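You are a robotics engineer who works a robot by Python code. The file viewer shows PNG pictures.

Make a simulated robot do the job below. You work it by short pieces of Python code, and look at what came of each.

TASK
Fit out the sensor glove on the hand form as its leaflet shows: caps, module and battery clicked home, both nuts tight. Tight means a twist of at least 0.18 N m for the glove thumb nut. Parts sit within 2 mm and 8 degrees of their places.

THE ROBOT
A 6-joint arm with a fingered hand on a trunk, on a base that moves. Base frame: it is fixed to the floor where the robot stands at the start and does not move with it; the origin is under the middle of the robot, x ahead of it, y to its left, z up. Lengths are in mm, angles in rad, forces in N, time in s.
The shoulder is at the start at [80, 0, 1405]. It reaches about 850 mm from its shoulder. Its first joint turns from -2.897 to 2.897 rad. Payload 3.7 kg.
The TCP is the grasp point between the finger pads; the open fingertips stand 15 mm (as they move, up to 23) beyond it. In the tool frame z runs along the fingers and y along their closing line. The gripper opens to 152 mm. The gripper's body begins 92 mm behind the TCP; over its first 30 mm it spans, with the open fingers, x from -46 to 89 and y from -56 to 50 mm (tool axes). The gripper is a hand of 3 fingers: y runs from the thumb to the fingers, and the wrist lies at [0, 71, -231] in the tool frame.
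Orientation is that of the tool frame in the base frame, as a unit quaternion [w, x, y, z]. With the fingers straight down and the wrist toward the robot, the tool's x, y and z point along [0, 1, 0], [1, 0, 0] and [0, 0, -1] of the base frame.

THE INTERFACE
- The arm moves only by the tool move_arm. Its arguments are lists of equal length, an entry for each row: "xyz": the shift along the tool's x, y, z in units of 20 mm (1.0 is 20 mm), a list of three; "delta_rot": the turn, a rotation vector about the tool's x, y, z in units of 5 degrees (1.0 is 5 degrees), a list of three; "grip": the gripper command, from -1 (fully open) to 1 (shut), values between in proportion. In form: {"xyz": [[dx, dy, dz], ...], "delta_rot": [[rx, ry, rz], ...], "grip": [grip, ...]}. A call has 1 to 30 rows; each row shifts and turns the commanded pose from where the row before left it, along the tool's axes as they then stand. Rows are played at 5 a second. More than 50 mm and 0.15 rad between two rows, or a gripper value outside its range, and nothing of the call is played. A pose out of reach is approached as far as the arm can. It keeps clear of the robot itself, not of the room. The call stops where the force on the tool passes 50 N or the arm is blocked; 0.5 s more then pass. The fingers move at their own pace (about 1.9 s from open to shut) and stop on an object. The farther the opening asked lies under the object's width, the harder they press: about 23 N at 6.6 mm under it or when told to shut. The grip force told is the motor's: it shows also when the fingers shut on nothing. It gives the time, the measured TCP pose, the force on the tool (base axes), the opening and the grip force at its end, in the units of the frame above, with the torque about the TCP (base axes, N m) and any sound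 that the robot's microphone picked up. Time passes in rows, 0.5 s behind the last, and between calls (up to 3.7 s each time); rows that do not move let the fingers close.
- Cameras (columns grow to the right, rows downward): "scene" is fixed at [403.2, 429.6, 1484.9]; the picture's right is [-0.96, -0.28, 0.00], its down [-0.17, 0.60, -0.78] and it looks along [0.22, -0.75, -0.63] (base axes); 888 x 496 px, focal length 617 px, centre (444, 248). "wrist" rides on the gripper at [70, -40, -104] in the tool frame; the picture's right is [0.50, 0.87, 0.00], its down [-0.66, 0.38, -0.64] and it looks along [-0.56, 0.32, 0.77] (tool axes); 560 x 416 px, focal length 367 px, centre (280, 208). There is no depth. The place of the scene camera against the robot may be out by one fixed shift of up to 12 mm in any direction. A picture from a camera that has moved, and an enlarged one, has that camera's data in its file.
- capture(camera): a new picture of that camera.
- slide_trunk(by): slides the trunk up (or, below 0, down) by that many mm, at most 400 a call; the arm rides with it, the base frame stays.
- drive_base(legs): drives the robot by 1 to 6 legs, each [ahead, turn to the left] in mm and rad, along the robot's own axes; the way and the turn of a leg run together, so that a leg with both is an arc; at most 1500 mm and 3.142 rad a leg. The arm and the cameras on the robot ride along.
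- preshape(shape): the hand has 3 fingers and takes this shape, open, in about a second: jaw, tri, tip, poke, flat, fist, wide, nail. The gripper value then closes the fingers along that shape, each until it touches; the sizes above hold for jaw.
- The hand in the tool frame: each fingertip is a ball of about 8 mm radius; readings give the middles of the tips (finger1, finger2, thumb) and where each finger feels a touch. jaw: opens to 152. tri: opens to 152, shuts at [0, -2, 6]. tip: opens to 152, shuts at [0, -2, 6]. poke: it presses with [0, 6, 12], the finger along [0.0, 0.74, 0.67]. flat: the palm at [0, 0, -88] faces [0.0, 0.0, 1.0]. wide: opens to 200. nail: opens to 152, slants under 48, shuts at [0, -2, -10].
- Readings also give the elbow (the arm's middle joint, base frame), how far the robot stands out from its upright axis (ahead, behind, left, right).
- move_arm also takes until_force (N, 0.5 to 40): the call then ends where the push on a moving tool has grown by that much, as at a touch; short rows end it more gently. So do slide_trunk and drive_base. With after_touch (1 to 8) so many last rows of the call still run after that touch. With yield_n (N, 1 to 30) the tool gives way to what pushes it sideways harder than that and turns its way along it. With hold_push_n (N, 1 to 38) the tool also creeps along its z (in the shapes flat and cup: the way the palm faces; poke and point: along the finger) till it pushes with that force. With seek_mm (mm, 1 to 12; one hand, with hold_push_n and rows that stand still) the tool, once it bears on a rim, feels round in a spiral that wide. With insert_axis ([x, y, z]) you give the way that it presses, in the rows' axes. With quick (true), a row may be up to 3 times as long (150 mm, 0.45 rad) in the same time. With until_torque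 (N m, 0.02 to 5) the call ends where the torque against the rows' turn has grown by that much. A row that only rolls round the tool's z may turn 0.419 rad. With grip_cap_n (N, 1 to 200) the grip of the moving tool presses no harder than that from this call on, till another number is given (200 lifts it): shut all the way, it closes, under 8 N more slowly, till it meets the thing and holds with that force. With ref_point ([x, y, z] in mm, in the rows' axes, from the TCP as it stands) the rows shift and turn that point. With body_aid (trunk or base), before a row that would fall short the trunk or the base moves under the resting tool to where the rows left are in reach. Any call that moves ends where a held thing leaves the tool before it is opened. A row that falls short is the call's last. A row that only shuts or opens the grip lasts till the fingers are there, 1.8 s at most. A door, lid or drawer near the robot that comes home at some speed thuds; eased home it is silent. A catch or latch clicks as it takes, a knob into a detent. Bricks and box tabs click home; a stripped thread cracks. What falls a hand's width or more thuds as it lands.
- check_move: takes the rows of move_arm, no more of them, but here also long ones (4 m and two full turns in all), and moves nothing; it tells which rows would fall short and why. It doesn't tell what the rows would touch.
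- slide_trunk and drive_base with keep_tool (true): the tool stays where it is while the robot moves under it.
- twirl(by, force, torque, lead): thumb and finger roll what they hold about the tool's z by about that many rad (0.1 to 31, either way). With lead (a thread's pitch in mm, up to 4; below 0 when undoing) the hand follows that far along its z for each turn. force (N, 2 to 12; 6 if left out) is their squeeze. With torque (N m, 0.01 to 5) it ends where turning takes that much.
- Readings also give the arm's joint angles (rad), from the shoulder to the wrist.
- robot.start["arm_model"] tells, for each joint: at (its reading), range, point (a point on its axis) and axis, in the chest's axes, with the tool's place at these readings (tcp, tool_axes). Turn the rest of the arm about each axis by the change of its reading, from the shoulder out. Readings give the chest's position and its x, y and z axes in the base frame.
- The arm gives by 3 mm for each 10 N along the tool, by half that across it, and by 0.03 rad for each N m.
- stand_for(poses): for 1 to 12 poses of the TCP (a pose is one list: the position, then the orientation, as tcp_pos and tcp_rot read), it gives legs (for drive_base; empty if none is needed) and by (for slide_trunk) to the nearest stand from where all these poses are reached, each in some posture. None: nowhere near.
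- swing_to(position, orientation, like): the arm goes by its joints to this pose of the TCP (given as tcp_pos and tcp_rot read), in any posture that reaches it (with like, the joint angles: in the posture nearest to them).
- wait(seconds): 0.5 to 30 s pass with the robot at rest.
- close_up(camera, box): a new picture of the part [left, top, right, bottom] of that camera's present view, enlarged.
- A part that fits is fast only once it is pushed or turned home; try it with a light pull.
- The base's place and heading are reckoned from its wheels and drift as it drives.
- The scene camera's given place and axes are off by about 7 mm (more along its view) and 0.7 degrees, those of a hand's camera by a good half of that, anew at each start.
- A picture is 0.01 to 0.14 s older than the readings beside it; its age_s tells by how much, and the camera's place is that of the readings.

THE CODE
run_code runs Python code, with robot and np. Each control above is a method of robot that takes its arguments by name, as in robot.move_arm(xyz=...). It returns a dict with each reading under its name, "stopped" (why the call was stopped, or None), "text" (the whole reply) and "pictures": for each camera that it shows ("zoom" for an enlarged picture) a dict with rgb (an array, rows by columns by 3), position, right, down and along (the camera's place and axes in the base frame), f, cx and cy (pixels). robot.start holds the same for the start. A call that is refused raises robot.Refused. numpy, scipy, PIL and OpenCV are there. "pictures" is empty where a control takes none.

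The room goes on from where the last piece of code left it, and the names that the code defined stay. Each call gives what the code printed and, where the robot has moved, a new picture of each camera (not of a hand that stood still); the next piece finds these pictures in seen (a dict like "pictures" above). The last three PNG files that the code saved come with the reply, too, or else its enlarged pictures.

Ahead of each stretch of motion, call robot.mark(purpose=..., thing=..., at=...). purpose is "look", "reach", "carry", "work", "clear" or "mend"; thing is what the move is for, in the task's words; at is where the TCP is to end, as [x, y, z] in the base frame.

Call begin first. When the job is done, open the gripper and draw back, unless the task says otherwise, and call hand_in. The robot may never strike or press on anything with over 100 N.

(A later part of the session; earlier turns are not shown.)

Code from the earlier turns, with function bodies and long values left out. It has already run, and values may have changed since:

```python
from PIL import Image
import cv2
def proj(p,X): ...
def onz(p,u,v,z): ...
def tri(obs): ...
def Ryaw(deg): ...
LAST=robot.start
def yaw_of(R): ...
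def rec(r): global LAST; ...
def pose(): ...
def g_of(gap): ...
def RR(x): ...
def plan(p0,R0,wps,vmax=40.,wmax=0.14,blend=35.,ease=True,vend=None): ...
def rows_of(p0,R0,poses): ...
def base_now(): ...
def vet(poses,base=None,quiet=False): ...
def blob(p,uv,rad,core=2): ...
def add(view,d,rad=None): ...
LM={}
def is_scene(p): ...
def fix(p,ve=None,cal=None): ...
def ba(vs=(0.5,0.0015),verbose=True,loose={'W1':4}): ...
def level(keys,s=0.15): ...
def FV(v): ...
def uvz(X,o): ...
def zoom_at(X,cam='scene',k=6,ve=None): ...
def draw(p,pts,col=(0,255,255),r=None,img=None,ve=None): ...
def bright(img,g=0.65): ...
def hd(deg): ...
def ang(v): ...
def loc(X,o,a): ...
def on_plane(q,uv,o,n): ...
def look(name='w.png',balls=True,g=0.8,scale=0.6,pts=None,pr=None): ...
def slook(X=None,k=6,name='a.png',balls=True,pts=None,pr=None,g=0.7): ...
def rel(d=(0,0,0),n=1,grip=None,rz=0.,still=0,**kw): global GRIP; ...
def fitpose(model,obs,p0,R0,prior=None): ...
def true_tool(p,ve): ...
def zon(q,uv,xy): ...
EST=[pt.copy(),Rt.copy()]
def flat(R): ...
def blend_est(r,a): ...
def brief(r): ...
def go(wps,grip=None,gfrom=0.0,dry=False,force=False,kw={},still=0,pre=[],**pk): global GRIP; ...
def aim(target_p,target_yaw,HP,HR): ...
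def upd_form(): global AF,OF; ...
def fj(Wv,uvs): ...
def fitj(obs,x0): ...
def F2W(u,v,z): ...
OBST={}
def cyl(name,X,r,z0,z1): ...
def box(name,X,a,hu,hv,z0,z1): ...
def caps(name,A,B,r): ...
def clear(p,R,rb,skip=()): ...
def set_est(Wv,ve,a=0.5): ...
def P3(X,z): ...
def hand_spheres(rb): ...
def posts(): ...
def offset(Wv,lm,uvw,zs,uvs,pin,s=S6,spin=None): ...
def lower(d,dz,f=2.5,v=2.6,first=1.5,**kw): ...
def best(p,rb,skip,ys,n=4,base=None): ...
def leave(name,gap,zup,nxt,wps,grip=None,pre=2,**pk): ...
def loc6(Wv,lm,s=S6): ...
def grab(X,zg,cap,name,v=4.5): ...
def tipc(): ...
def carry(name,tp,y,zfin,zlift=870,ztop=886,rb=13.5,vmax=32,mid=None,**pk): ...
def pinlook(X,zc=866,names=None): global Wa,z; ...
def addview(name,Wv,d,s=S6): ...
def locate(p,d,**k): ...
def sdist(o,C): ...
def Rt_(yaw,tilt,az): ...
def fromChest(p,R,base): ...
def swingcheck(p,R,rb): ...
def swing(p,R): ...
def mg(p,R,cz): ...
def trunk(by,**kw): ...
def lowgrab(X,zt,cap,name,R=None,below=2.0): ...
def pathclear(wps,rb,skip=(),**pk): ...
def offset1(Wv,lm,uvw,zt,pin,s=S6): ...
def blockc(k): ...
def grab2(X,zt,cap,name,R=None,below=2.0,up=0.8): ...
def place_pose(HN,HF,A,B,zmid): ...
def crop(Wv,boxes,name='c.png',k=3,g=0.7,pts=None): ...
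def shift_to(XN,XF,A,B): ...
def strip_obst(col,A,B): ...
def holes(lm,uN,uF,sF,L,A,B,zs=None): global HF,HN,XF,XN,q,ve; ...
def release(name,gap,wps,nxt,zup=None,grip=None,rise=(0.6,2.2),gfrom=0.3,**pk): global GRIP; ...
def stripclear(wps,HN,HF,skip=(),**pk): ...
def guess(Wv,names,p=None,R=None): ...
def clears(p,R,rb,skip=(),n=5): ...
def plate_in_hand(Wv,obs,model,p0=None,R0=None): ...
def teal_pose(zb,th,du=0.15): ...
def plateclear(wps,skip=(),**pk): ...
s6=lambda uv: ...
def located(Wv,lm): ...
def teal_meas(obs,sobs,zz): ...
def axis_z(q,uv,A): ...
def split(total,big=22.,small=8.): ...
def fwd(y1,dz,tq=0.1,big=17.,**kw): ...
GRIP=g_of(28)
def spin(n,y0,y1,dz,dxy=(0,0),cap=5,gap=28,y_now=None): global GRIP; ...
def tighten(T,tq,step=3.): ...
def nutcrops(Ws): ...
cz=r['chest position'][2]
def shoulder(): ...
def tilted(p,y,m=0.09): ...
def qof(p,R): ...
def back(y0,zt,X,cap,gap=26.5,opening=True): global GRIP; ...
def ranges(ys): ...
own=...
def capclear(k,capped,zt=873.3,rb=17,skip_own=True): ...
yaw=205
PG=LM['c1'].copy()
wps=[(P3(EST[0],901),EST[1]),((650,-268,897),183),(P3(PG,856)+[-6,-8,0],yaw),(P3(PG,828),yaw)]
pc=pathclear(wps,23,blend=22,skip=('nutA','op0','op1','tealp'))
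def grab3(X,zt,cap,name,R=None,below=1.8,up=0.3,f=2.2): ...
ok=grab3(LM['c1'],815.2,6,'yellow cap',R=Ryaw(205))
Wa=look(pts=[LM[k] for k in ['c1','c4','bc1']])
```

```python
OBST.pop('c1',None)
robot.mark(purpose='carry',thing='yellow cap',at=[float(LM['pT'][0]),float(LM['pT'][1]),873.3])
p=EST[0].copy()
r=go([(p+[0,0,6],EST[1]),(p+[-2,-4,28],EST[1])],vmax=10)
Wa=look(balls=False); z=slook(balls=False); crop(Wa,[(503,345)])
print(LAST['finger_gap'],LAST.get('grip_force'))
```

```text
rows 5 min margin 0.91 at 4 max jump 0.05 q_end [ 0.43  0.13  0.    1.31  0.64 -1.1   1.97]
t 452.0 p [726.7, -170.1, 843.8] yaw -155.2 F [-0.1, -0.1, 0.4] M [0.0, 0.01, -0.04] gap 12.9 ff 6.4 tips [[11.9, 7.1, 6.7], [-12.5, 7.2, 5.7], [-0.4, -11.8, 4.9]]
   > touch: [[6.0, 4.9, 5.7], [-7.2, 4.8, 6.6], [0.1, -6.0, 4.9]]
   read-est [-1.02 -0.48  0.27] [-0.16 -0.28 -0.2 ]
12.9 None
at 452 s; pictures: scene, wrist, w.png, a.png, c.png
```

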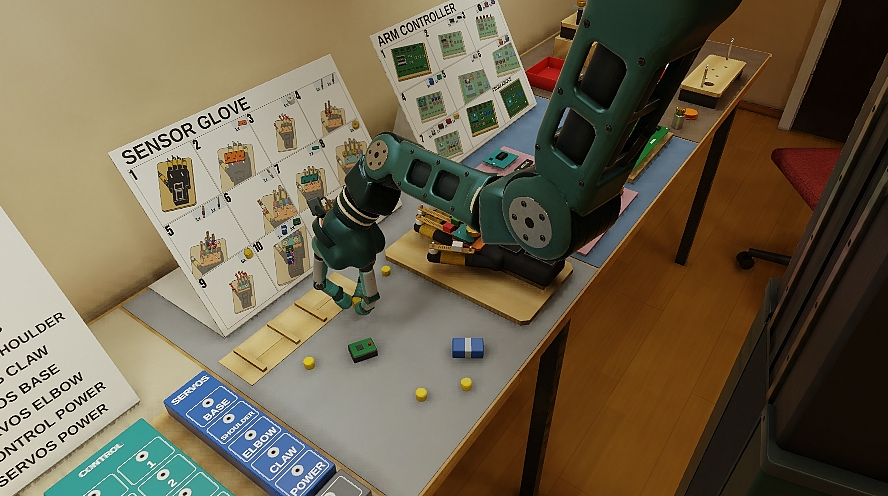

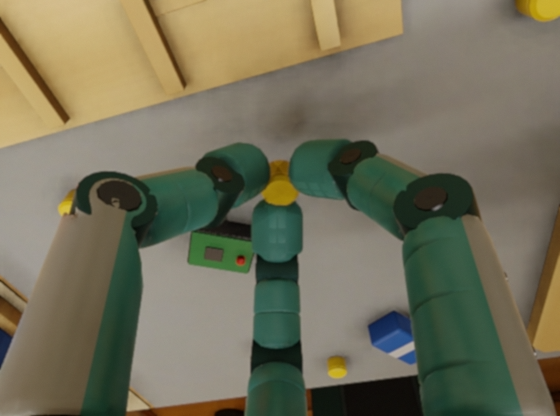

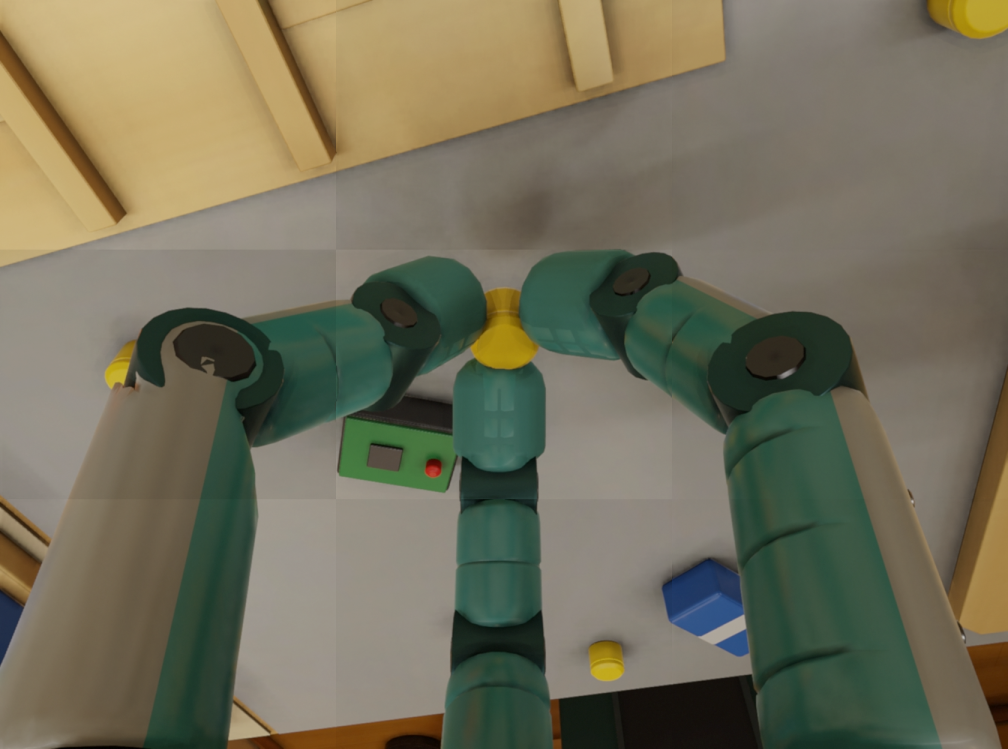

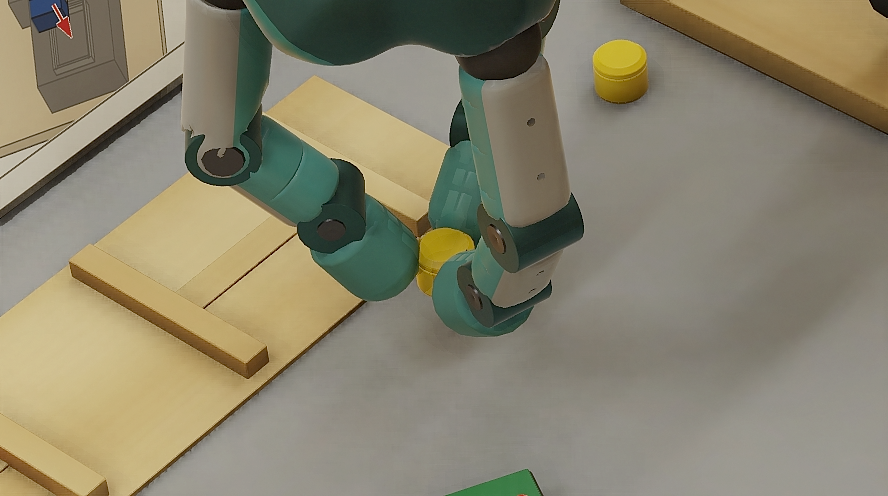

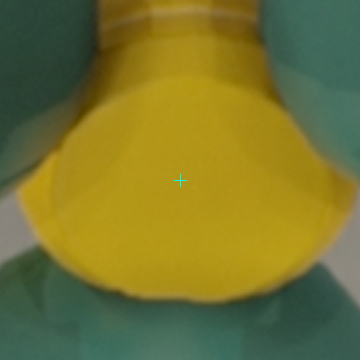

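```python
X=LM['pT']
wps=[(P3([700,-222,0],896),205),(P3(X,899),205),(P3(X,886),205)]
print(pathclear(wps,15,skip=('pT','postpT')))
for zz in [886,880,876,873.3,872]: print(zz,[ (yy,clear(P3(X,zz),Ryaw(yy),15,('pT','postpT','spT','strip_white'))) for yy in (195,205,215)])
print(own)
print(mg(P3(X,873),205,cz))
```

```text
(11.6, 'block_white', 47)
886 [(195, (14.6, 'block_white')), (205, (11.6, 'block_white')), (215, (9.2, 'block_white'))]
880 [(195, (11.4, 'block_red')), (205, (8.9, 'block_white')), (215, (6.0, 'block_white'))]
876 [(195, (8.9, 'block_red')), (205, (7.7, 'block_white')), (215, (4.2, 'block_white'))]
873.3 [(195, (7.2, 'block_red')), (205, (7.0, 'block_white')), (215, (3.2, 'block_white'))]
872 [(195, (6.3, 'block_red')), (205, (6.7, 'block_white')), (215, (2.7, 'block_white'))]
{'pI': ('strip_red', 'spI'), 'pM': ('strip_green', 'spM'), 'pR': ('strip_blue', 'spR'), 'pL': ('strip_purple', 'spL'), 'pT': ('strip_white', 'spT'), 'pB': ('strip_white',)}
0.57
at 452 s; pictures: none, as the robot has not moved
```

```python
wps=[(P3([700,-222,0],896),203),(P3(X,899),203),(P3(X,887),203)]
r=go(wps,vmax=30)
pinlook(X,868); print(guess(Wa,['pI','pM','pR','pL','pT','pB','sA','sB','c5','c6']))
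```

```text
rows 9 min margin 0.53 at 7 max jump 0.08 q_end [ 0.86  0.21  0.    1.38  0.69 -1.46  1.73]
t 454.3 p [644.6, -304.5, 887.2] yaw -157.0 F [0.0, 0.2, -0.2] M [-0.05, 0.0, 0.05] gap 12.3 ff 5.9 tips [[11.9, 7.1, 6.7], [-12.5, 7.2, 5.7], [-0.2, -11.9, 6.4]]
   > touch: [[6.7, 5.6, 5.7], [-6.3, 4.0, 6.7], [-0.3, -5.7, 5.4]]
   read-est [-1.62 -0.58  0.24] [ 0.09 -0.11  0.01]
{'pI': (668, -118), 'pM': (827, -303), 'pR': (1011, -310), 'pL': (1165, -187), 'pT': (495, 296), 'pB': (645, 433), 'sA': (775, 380), 'sB': (1021, 326), 'c5': (65, -344), 'c6': (243, 16)}
at 454 s; pictures: scene, wrist, w.png, a.png
```

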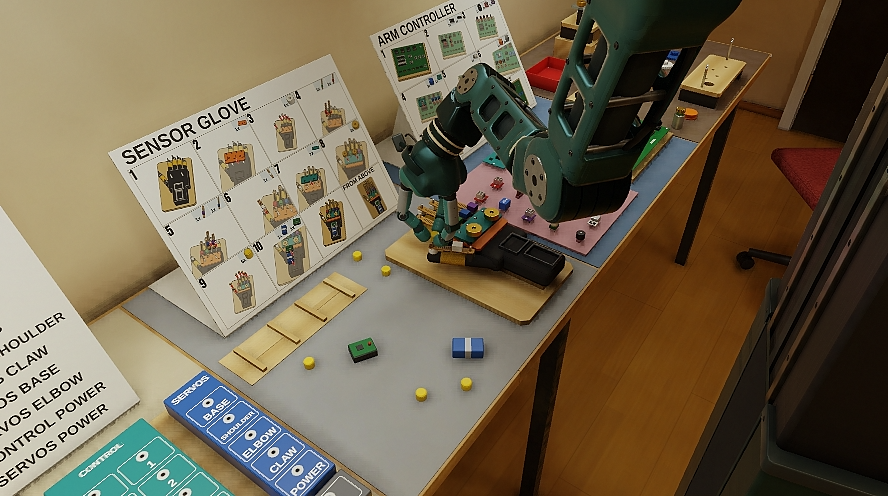

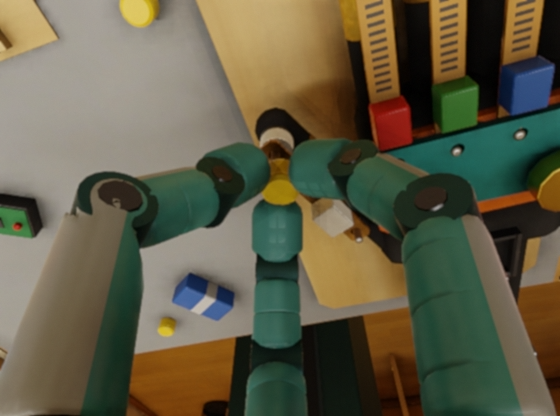

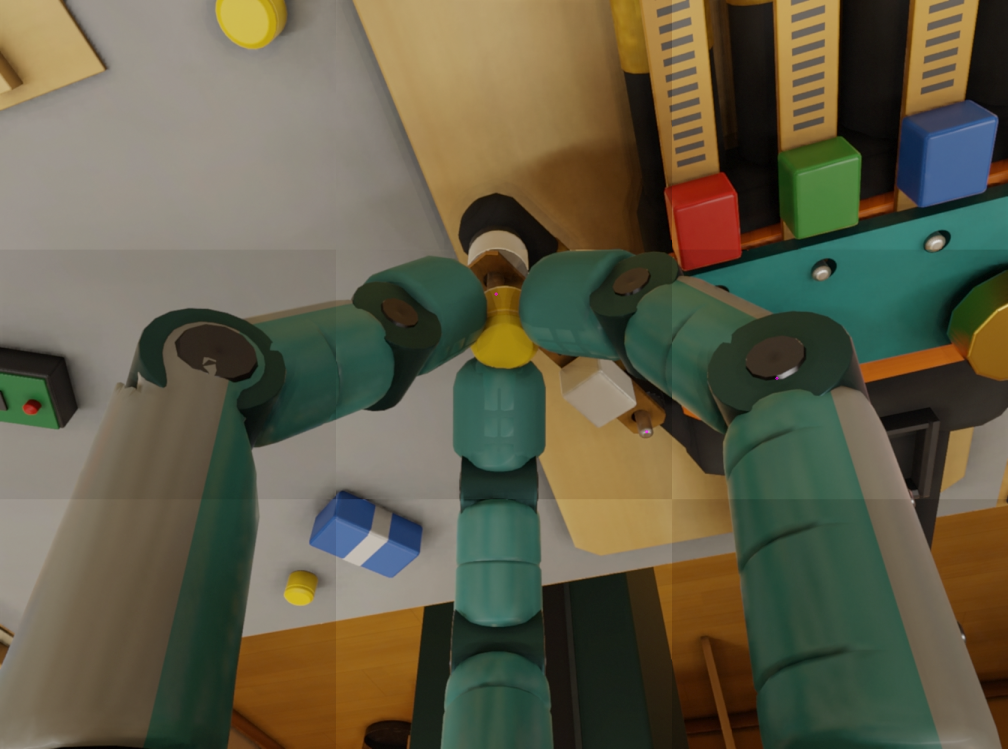

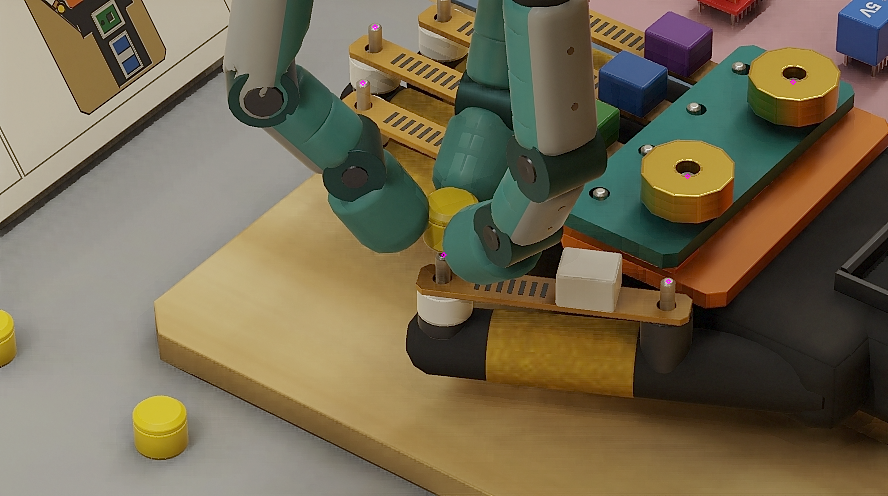

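```python
print(guess(Wa,['q1','q2','q3','q4','c3','c4','c6','pB','pT','bd1','bc1','bc2','bc3','bc4','m0','m1','m2','m3']))
crop(Wa,[(645,431),(823,273),(936,243),(244,17),(299,595),(503,345),(497,285)])
```

```text
{'q1': (715, 302), 'q2': (821, 274), 'q3': (934, 244), 'q4': (1057, 213), 'c3': (165, 573), 'c4': (297, 598), 'c6': (243, 16), 'pB': (645, 433), 'pT': (495, 296), 'bd1': (574, 548), 'bc1': (103, 68), 'bc2': (-122, -270), 'bc3': (-476, 290), 'bc4': (-779, 86), 'm0': (-1884, 10871), 'm1': (-3888, -12650), 'm2': (-3129, -2942), 'm3': (-2937, -1211)}
at 454 s; pictures: c.png
```

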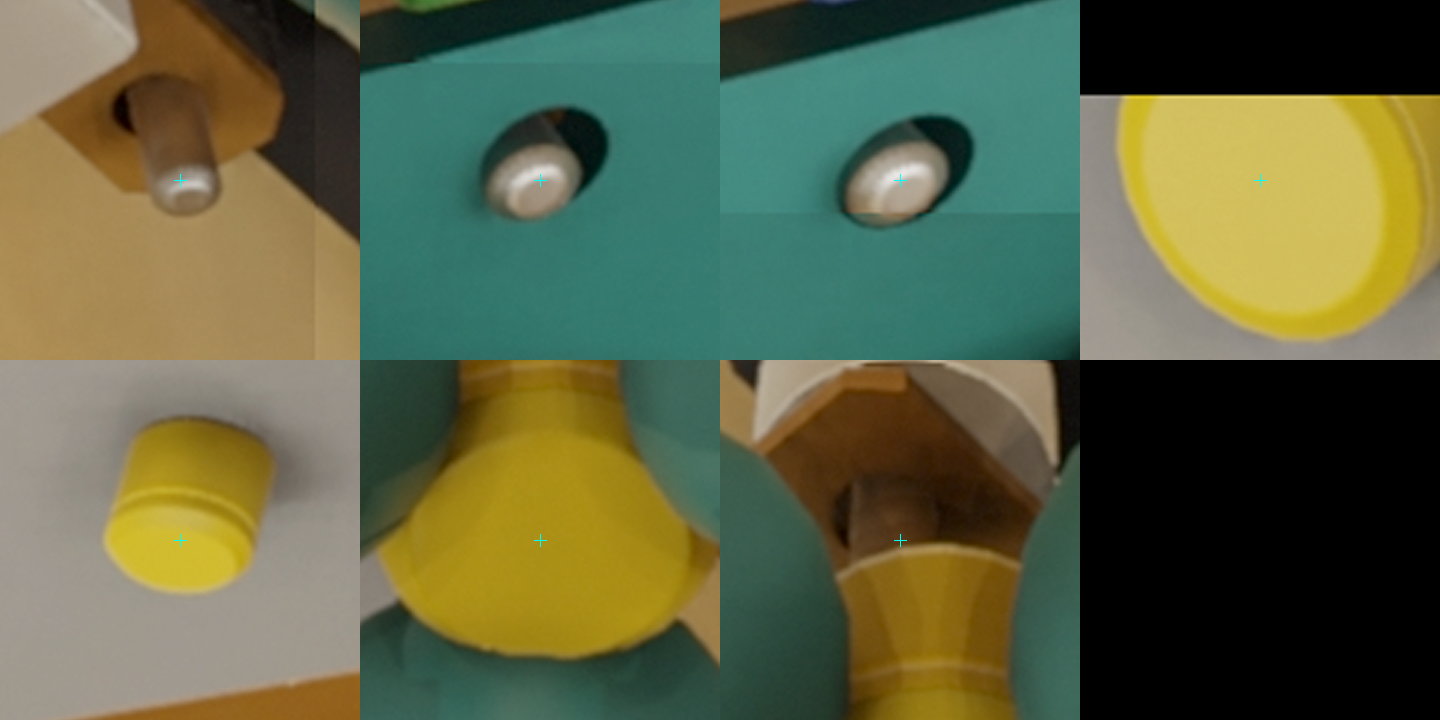

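```python
lm={'pB':(646.2,433),'q2':(821.8,274.2),'q3':(935.2,244.4),'c6':(244.6,16),'c4':(298.6,597.4)}
ve=loc6(Wa,lm); q=fix(Wa,ve); print(EST[0], yaw_of(EST[1]), EST[1][:,2])
def capring(C,ax=np.array([0,0,1.]),n=24):
    e1=np.cross(ax,[1,0,0]); e1/=np.linalg.norm(e1); e2=np.cross(ax,e1)
    th=np.linspace(0,2*np.pi,n,endpoint=False); U=np.outer(np.cos(th),e1)+np.outer(np.sin(th),e2)
    return np.vstack([C+6*U, C-11*ax+7.5*U])
zt=EST[0][2]-4.6
C=onz(q,*s6((505,346)),zt); print('cap top',C,'d',LM['pT']-C)
def ov(pic,pts,name,box=None,k=1,g=0.7):
    img=bright(np.asarray(pic['rgb']),g)
    if box is None: box=(0,0,img.shape[1],img.shape[0])
    l,t,r_,b=[int(v) for v in box]; o=cv2.resize(img[t:b,l:r_],None,fx=k,fy=k,interpolation=cv2.INTER_CUBIC).copy()
    for X_ in pts:
        u,v=proj(pic,X_); cv2.circle(o,(int(round((u-l+0.5)*k-0.5)),int(round((v-t+0.5)*k-0.5))),2,(255,0,255),-1)
    if name: Image.fromarray(o).save(name)
    return o
pts=list(capring(C))+[LM['pT']]
ov(q,pts,'c.png',box=(740,400,940,640),k=4)
ov(fix(z),pts,'d.png',box=(380,160,540,320),k=5)
```

```text
locate worst px 0.3
tool [ 646.53 -303.27  887.31] yaw -157.01 [0.15 0.17] | est was [-0.16 -0.05 -0.21] -156.99 [0.05 0.04]
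[ 646.53 -303.27  887.31] -157.00324594586272 [ 0.  0. -1.]
cap top [ 644.41 -303.91  882.71] d [  2.62   0.82 -17.08]
at 454 s; pictures: c.png, d.png
```

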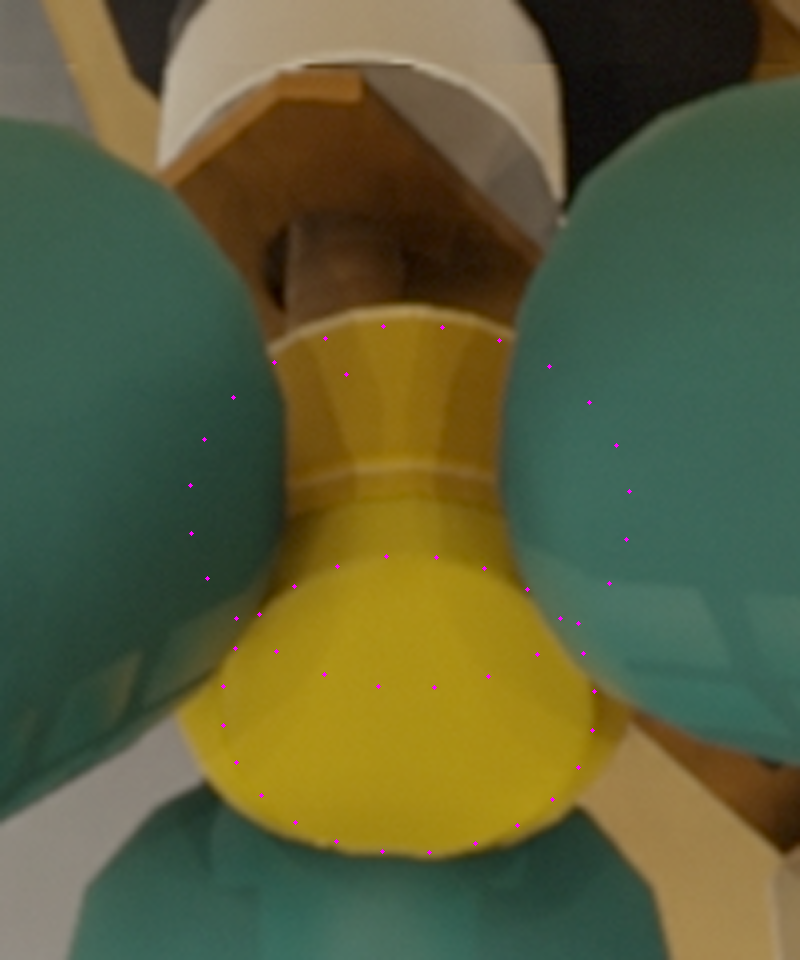

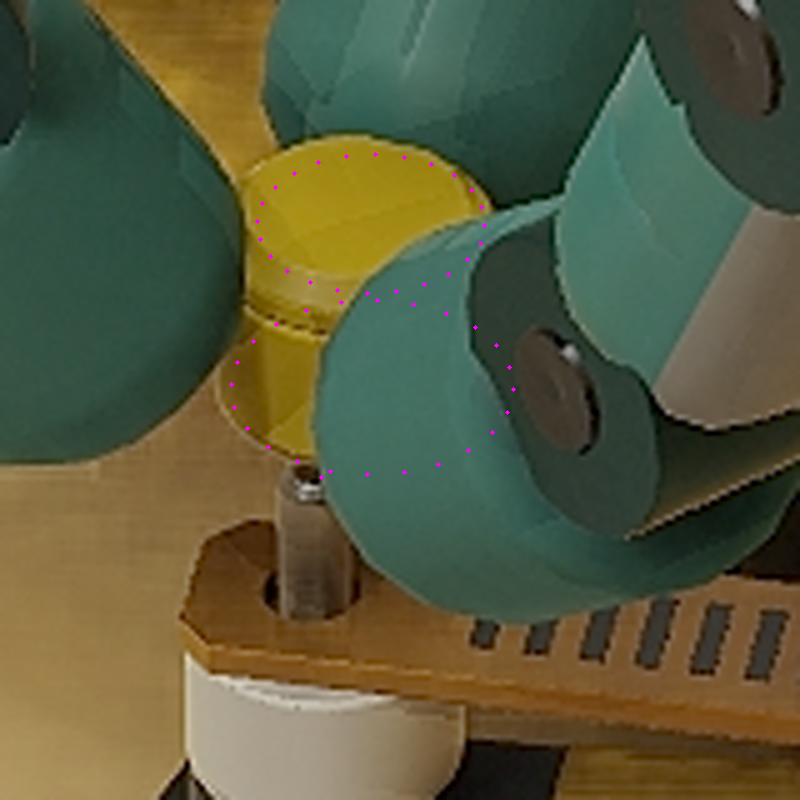

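```python
zf=fix(z)
off=np.array(proj(zf,LM['pT']))-np.array([380+308/5-0.4,160+483/5-0.4]); print(off)
C,e=tri([(q,s6((505,346))),(zf,np.array([380+360/5-0.4,160+205/5-0.4])+off)]); print(C,e,'tool',(C-EST[0])@EST[1])
pts=list(capring(C))+[LM['pT']]
ov(q,pts,'c.png',box=(740,400,940,640),k=4)
zf2=dict(zf); zf2['cx']=zf['cx']-off[0]; zf2['cy']=zf['cy']-off[1]
ov(zf2,pts,'d.png',box=(380,160,540,320),k=5); print(LM['pT']-C)
```

```text
[ 2.67 -1.3 ]
[ 644.72 -304.48  883.71] [np.float64(0.29514072880429765), np.float64(0.29514072880439407)] tool [0.4  2.14 3.59]
[  2.3    1.38 -18.08]
at 454 s; pictures: c.png, d.png
```

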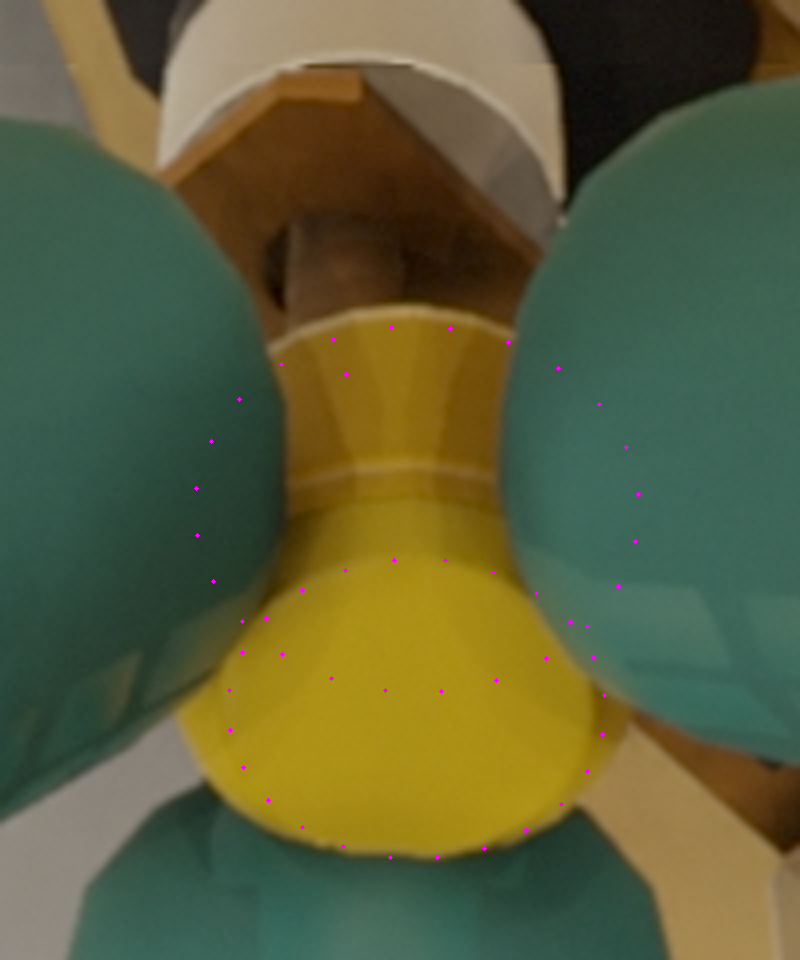

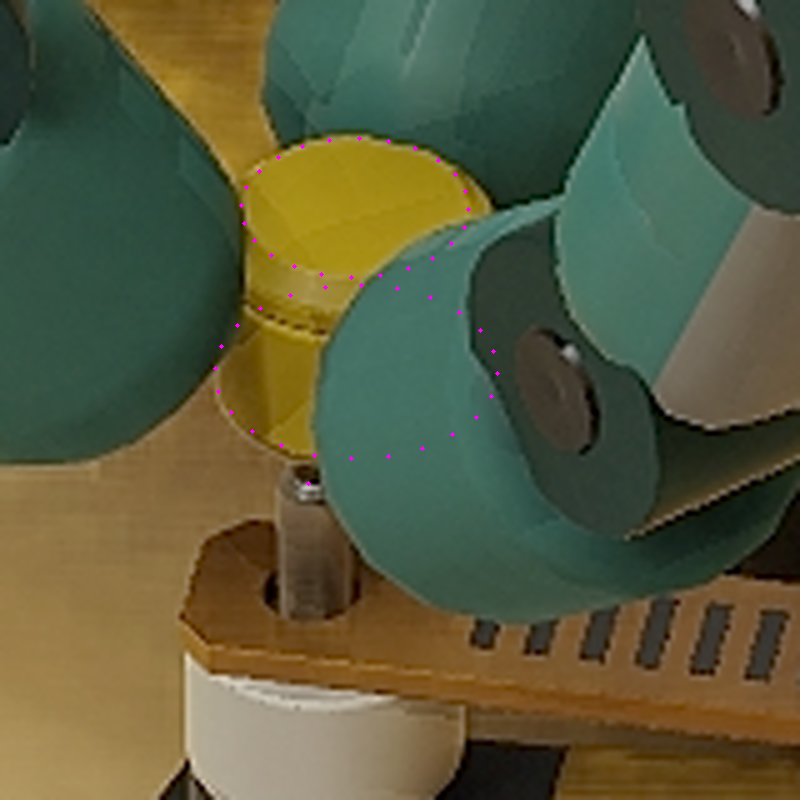

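```python
CT=(C-EST[0])@EST[1]   # cap top in the tool frame
r=go([(EST[0]+[1.8,1.4,-4.5],flat(EST[1]))],vmax=3)
pinlook(X,868); g=guess(Wa,['q2','q3','c4','c6','pB']); print(g); crop(Wa,list(g.values())+[(503,345),(500,290)])
```

```text
rows 2 min margin 0.56 at 0 max jump 0.01 q_end [ 0.86  0.21  0.    1.36  0.69 -1.44  1.72]
t 455.1 p [647.4, -302.5, 881.8] yaw -157.0 F [-0.9, 0.2, -0.3] M [-0.02, 0.02, 0.03] gap 12.3 ff 6.0 tips [[11.9, 7.1, 6.7], [-12.5, 7.2, 5.7], [-0.2, -11.9, 6.4]]
   > touch: [[7.3, 4.4, 5.8], [-6.0, 4.9, 5.8], [-0.5, -6.7, 5.2]]
   read-est [-0.13 -0.39 -1.13] [ 0.09 -0.08  0.07]
{'q2': (837, 287), 'q3': (953, 256), 'c4': (300, 607), 'c6': (247, 23), 'pB': (656, 446)}
at 455 s; pictures: scene, wrist, w.png, a.png, c.png
```

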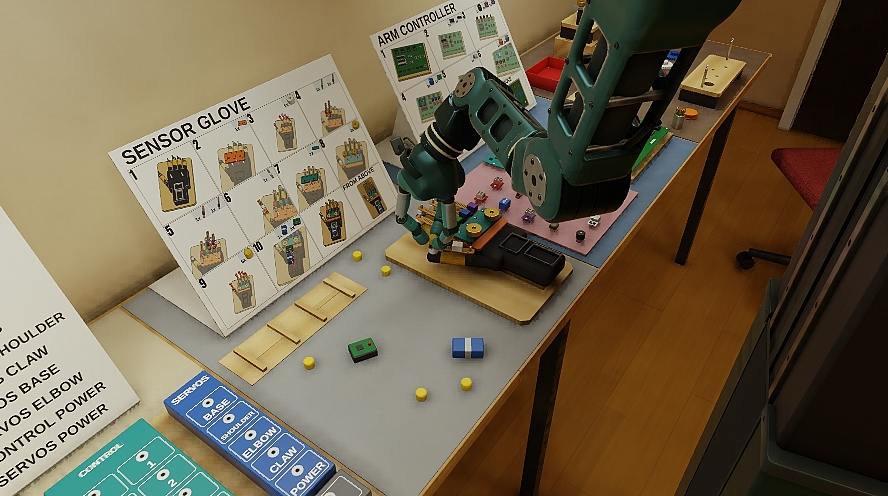

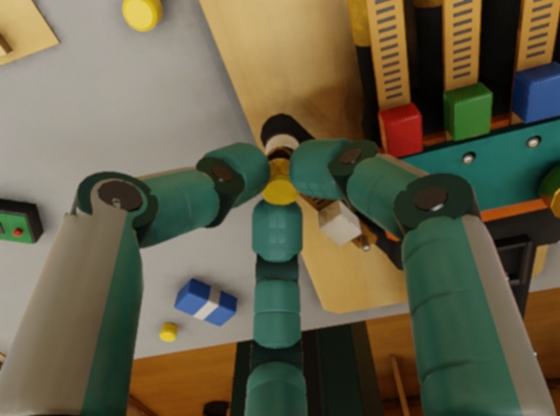

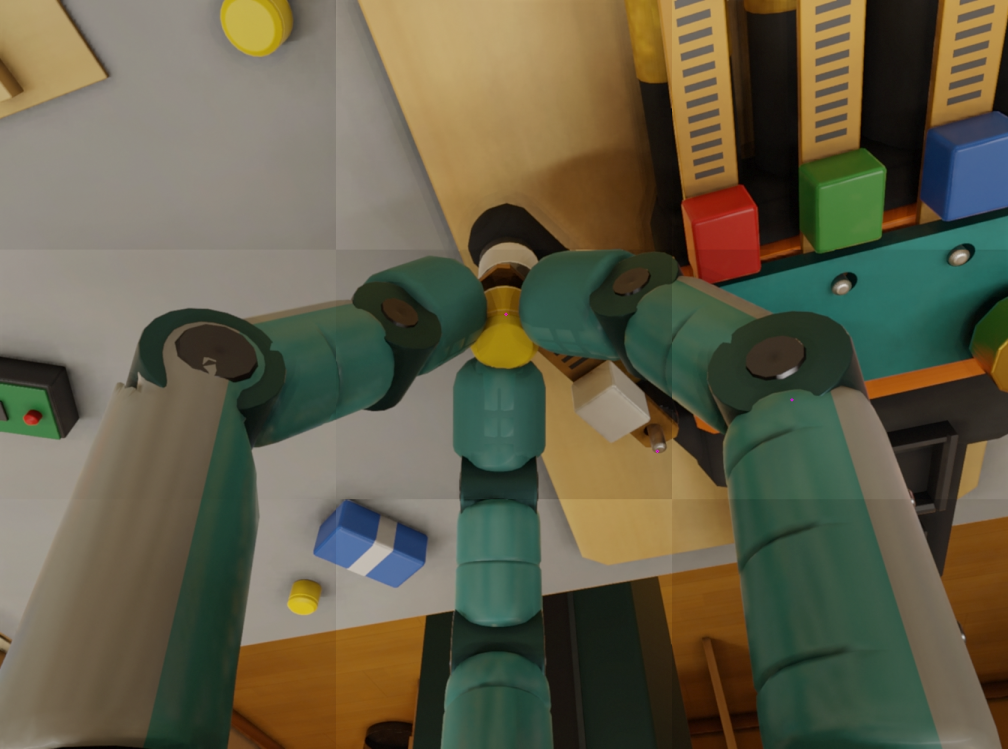

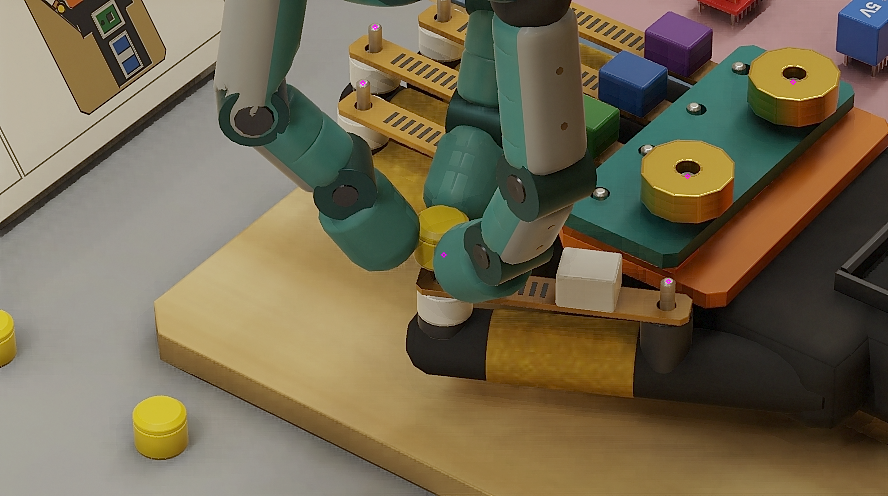

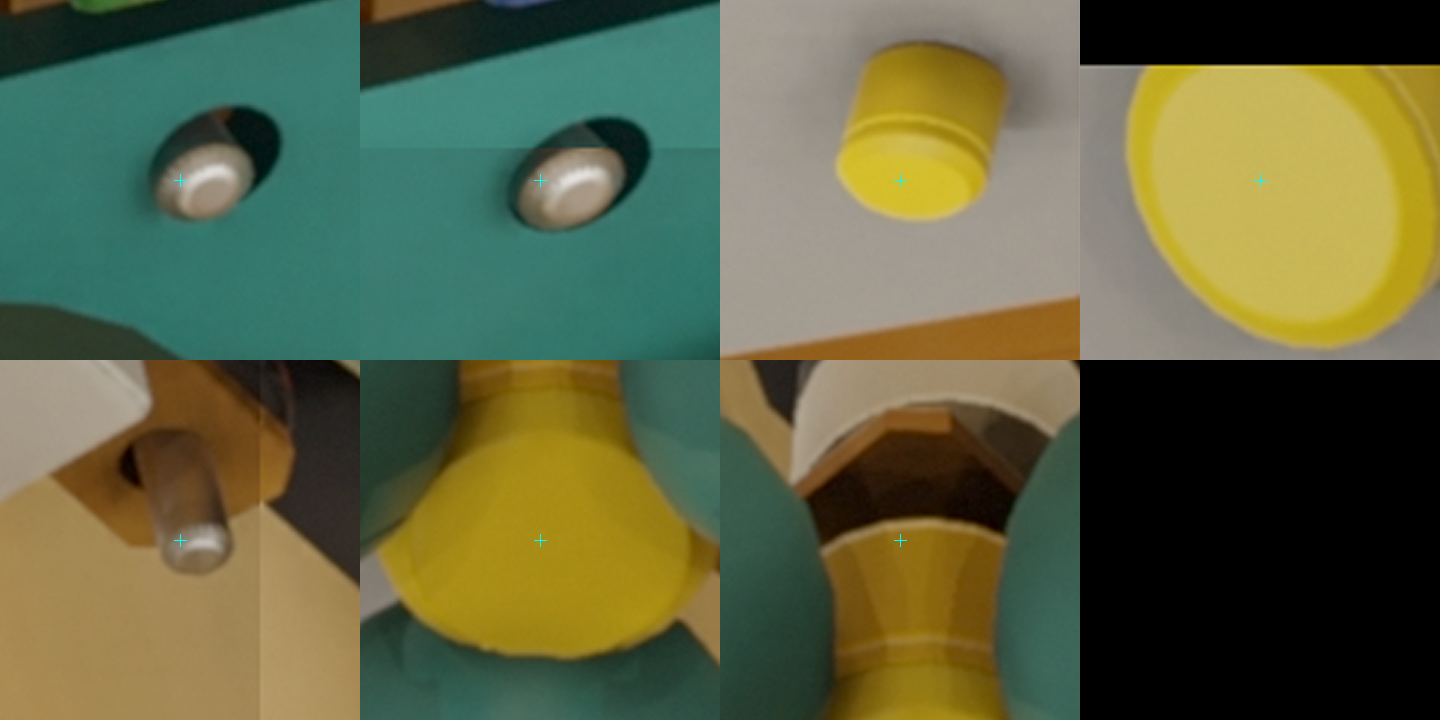

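```python
def cr(g,xy):
    """guess dict + crop pixel coordinates (in the c.png mosaic order) -> 0.6 px"""
    out={}
    for i,(k,(x,y)) in enumerate(zip(g,xy)):
        if x is None: continue
        out[k]=(g[k][0]+((x%360)-180)/5, g[k][1]+((y%360)-180)/5)
    return out
lm=cr(g,[(205,187),(569,190),(913,180),(1275,182),(198,548)]); print(lm)
ve=loc6(Wa,lm); q=fix(Wa,ve)
C=EST[0]+EST[1]@CT; print('cap top',C,'need',LM['pT']-C)
print(onz(q,*s6((505,346)),C[2]))
```

```text
{'q2': (842.0, 288.4), 'q3': (958.8, 258.0), 'c4': (302.6, 607.0), 'c6': (250.0, 23.4), 'pB': (659.6, 447.6)}
locate worst px 0.5
tool [ 648.76 -301.38  882.22] yaw -157.06 [0.06 0.17] | est was [-0.45 -0.54  0.47] -157.00 [0.01 0.01]
cap top [ 646.95 -302.58  878.63] need [  0.07  -0.51 -13.  ]
[ 647.25 -302.47  878.63]
at 455 s; pictures: none, as the robot has not moved
```

```python
r=lower([-0.15,-0.25,0],11.5,f=3.0)
print(r['text'])
pinlook(X,866); g=guess(Wa,['q2','q3','c4','c6','pB']); print(g); crop(Wa,list(g.values())+[(503,345),(500,290)])
```

```text
rows 5 min margin 0.57 at 0 max jump 0.01 q_end [ 0.86  0.21  0.    1.3   0.69 -1.4   1.69]
t 456.8 p [648.0, -302.9, 873.8] yaw -157.0 F [0.5, 1.1, 1.6] M [0.0, 0.0, 0.03] gap 12.4 ff 5.4 tips [[11.9, 6.8, 5.4], [-12.5, 7.2, 5.7], [-0.1, -11.9, 4.6]]
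   > touch: [[6.8, 5.4, 4.6], [-5.4, 4.2, 4.9], [0.1, -6.3, 5.5]]
   > stopped in row 5: the force on the tool changed by as much as was asked; the commanded pose now lies on the row's line, as far along as the tool got
   read-est [-0.13 -1.15  0.  ] [-0.   -0.16  0.05]
time: 456.8
tcp_pos: [648.0, -302.9, 873.8]
tcp_rot: [-0.001, 0.834, -0.552, 0.0]
force: [0.5, 1.1, 1.6]
moment: [0.0, 0.0, 0.03]
finger_gap: 12.4
finger_force: 5.4
shape: tip
fingertips: [[11.9, 6.8, 5.4], [-12.5, 7.2, 5.7], [-0.1, -11.9, 4.6]]
touch: [[6.8, 5.4, 4.6], [-5.4, 4.2, 4.9], [0.1, -6.3, 5.5]]
joint angles: [0.864, 0.211, 0.0, 1.321, 0.696, -1.419, 1.691]
elbow: [436.1, -114.0, 1149.9]
joints allow a turn about the tool's z of: [1.047, -4.887]
trunk travel left (down, up): [-837.0, 3.0]
robot x, y, heading: [295.2, -16.8, -0.113]
stands out: [476.0, 268.0, 304.0, 336.0]
chest position: [297.5, -18.4, 1475.8]
chest axes: [[0.9934, -0.115, 0.0001], [0.115, 0.9934, 0.0001], [-0.0001, -0.0001, 1.0]]
stopped in row 5: the force on the tool changed by as much as was asked; the commanded pose now lies on the row's line, as far along as the tool got
{'q2': (856, 311), 'q3': (979, 280), 'c4': (297, 624), 'c6': (237, 33), 'pB': (664, 472)}
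at 457 s; pictures: scene, wrist, w.png, a.png, c.png
```

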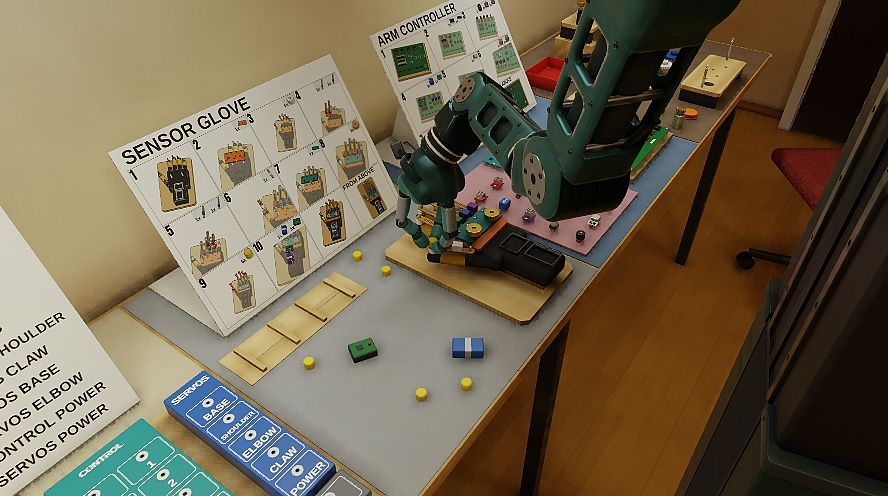

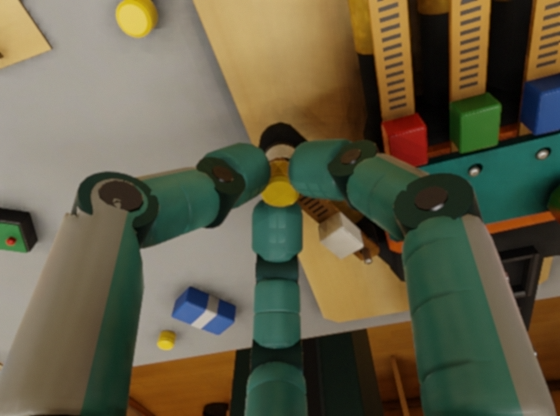

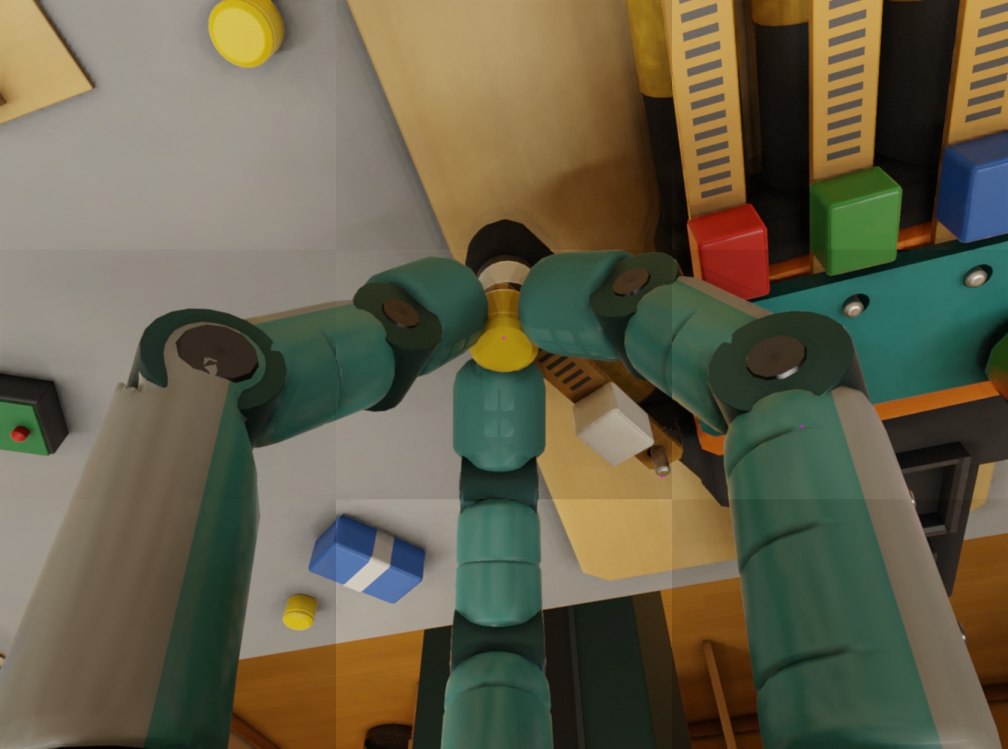

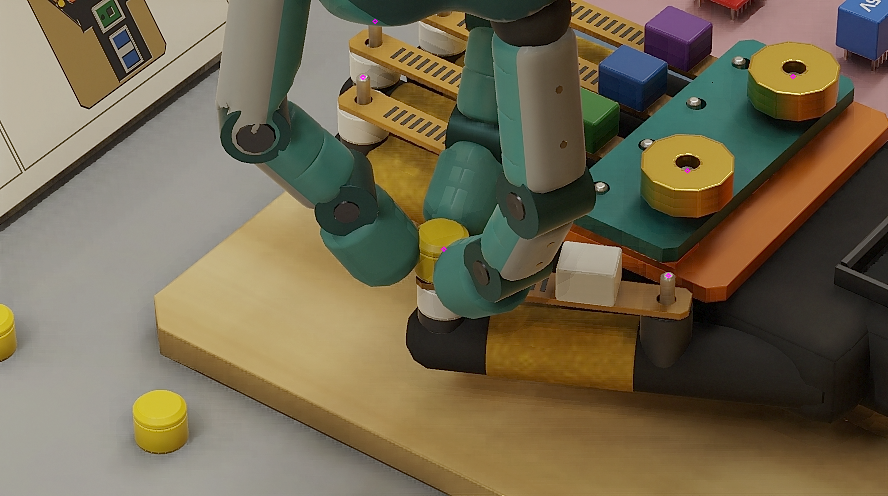

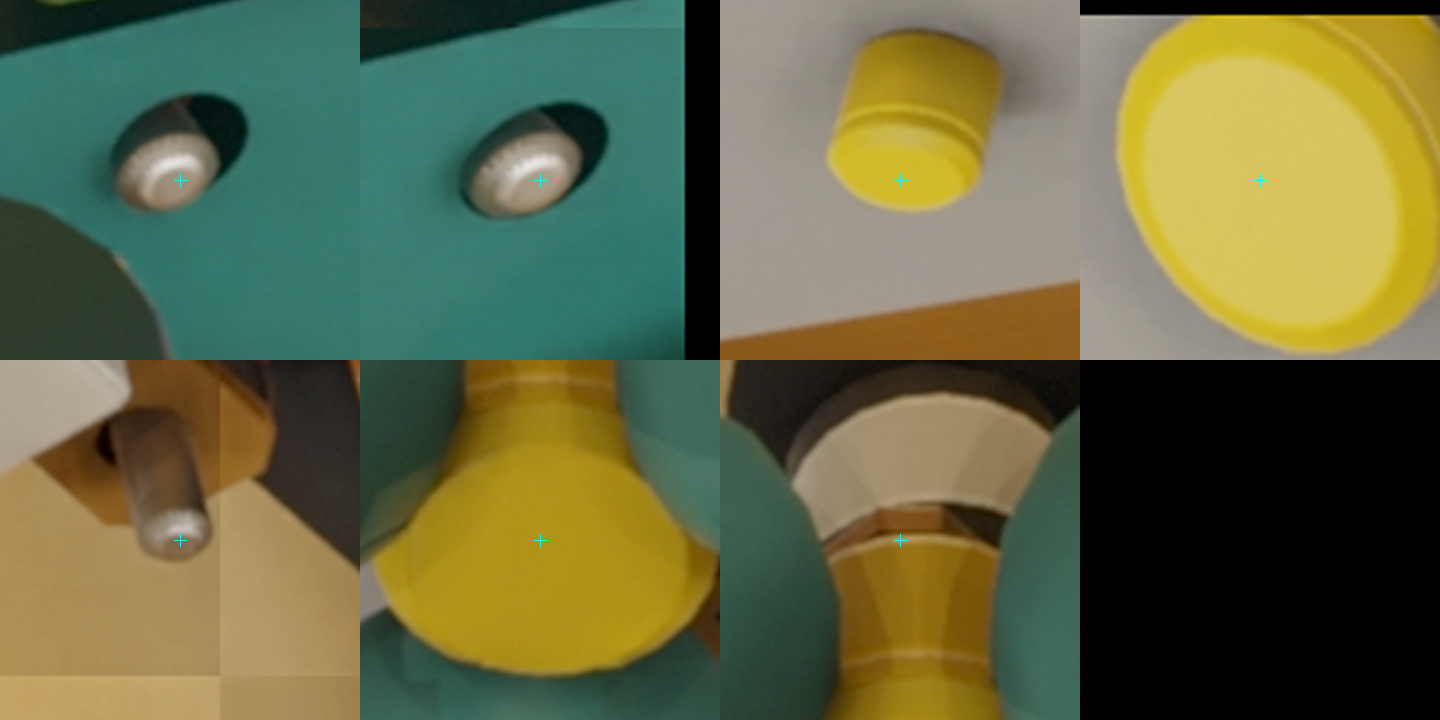

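```python
lm=cr(g,[(169,178),(526,178),(905,171),(1271,191),(175,535)])
ve=loc6(Wa,lm); q=fix(Wa,ve)
print('top z',axis_z(q,s6((505,349.3)),LM['pT']))
zf=fix(z); zf2=dict(zf); zf2['cx']=zf['cx']-off[0]; zf2['cy']=zf['cy']-off[1]
print(axis_z(zf2,(443,234),LM['pT']))
pts=list(capring(P3(LM['pT'],868.8)))
ov(q,pts,'c.png',box=(740,400,940,640),k=4)
ov(zf2,pts,'d.png',box=(370,190,530,350),k=5)
```

```text
locate worst px 0.8
tool [ 649.02 -302.06  874.32] yaw -157.10 [0.11 0.17] | est was [-0.42  0.32 -0.91] -157.02 [0.05 0.09]
top z (np.float64(871.3193343238166), np.float64(0.23454046532631453))
(np.float64(871.2364850314847), np.float64(0.5136728869598812))
at 457 s; pictures: c.png, d.png
```

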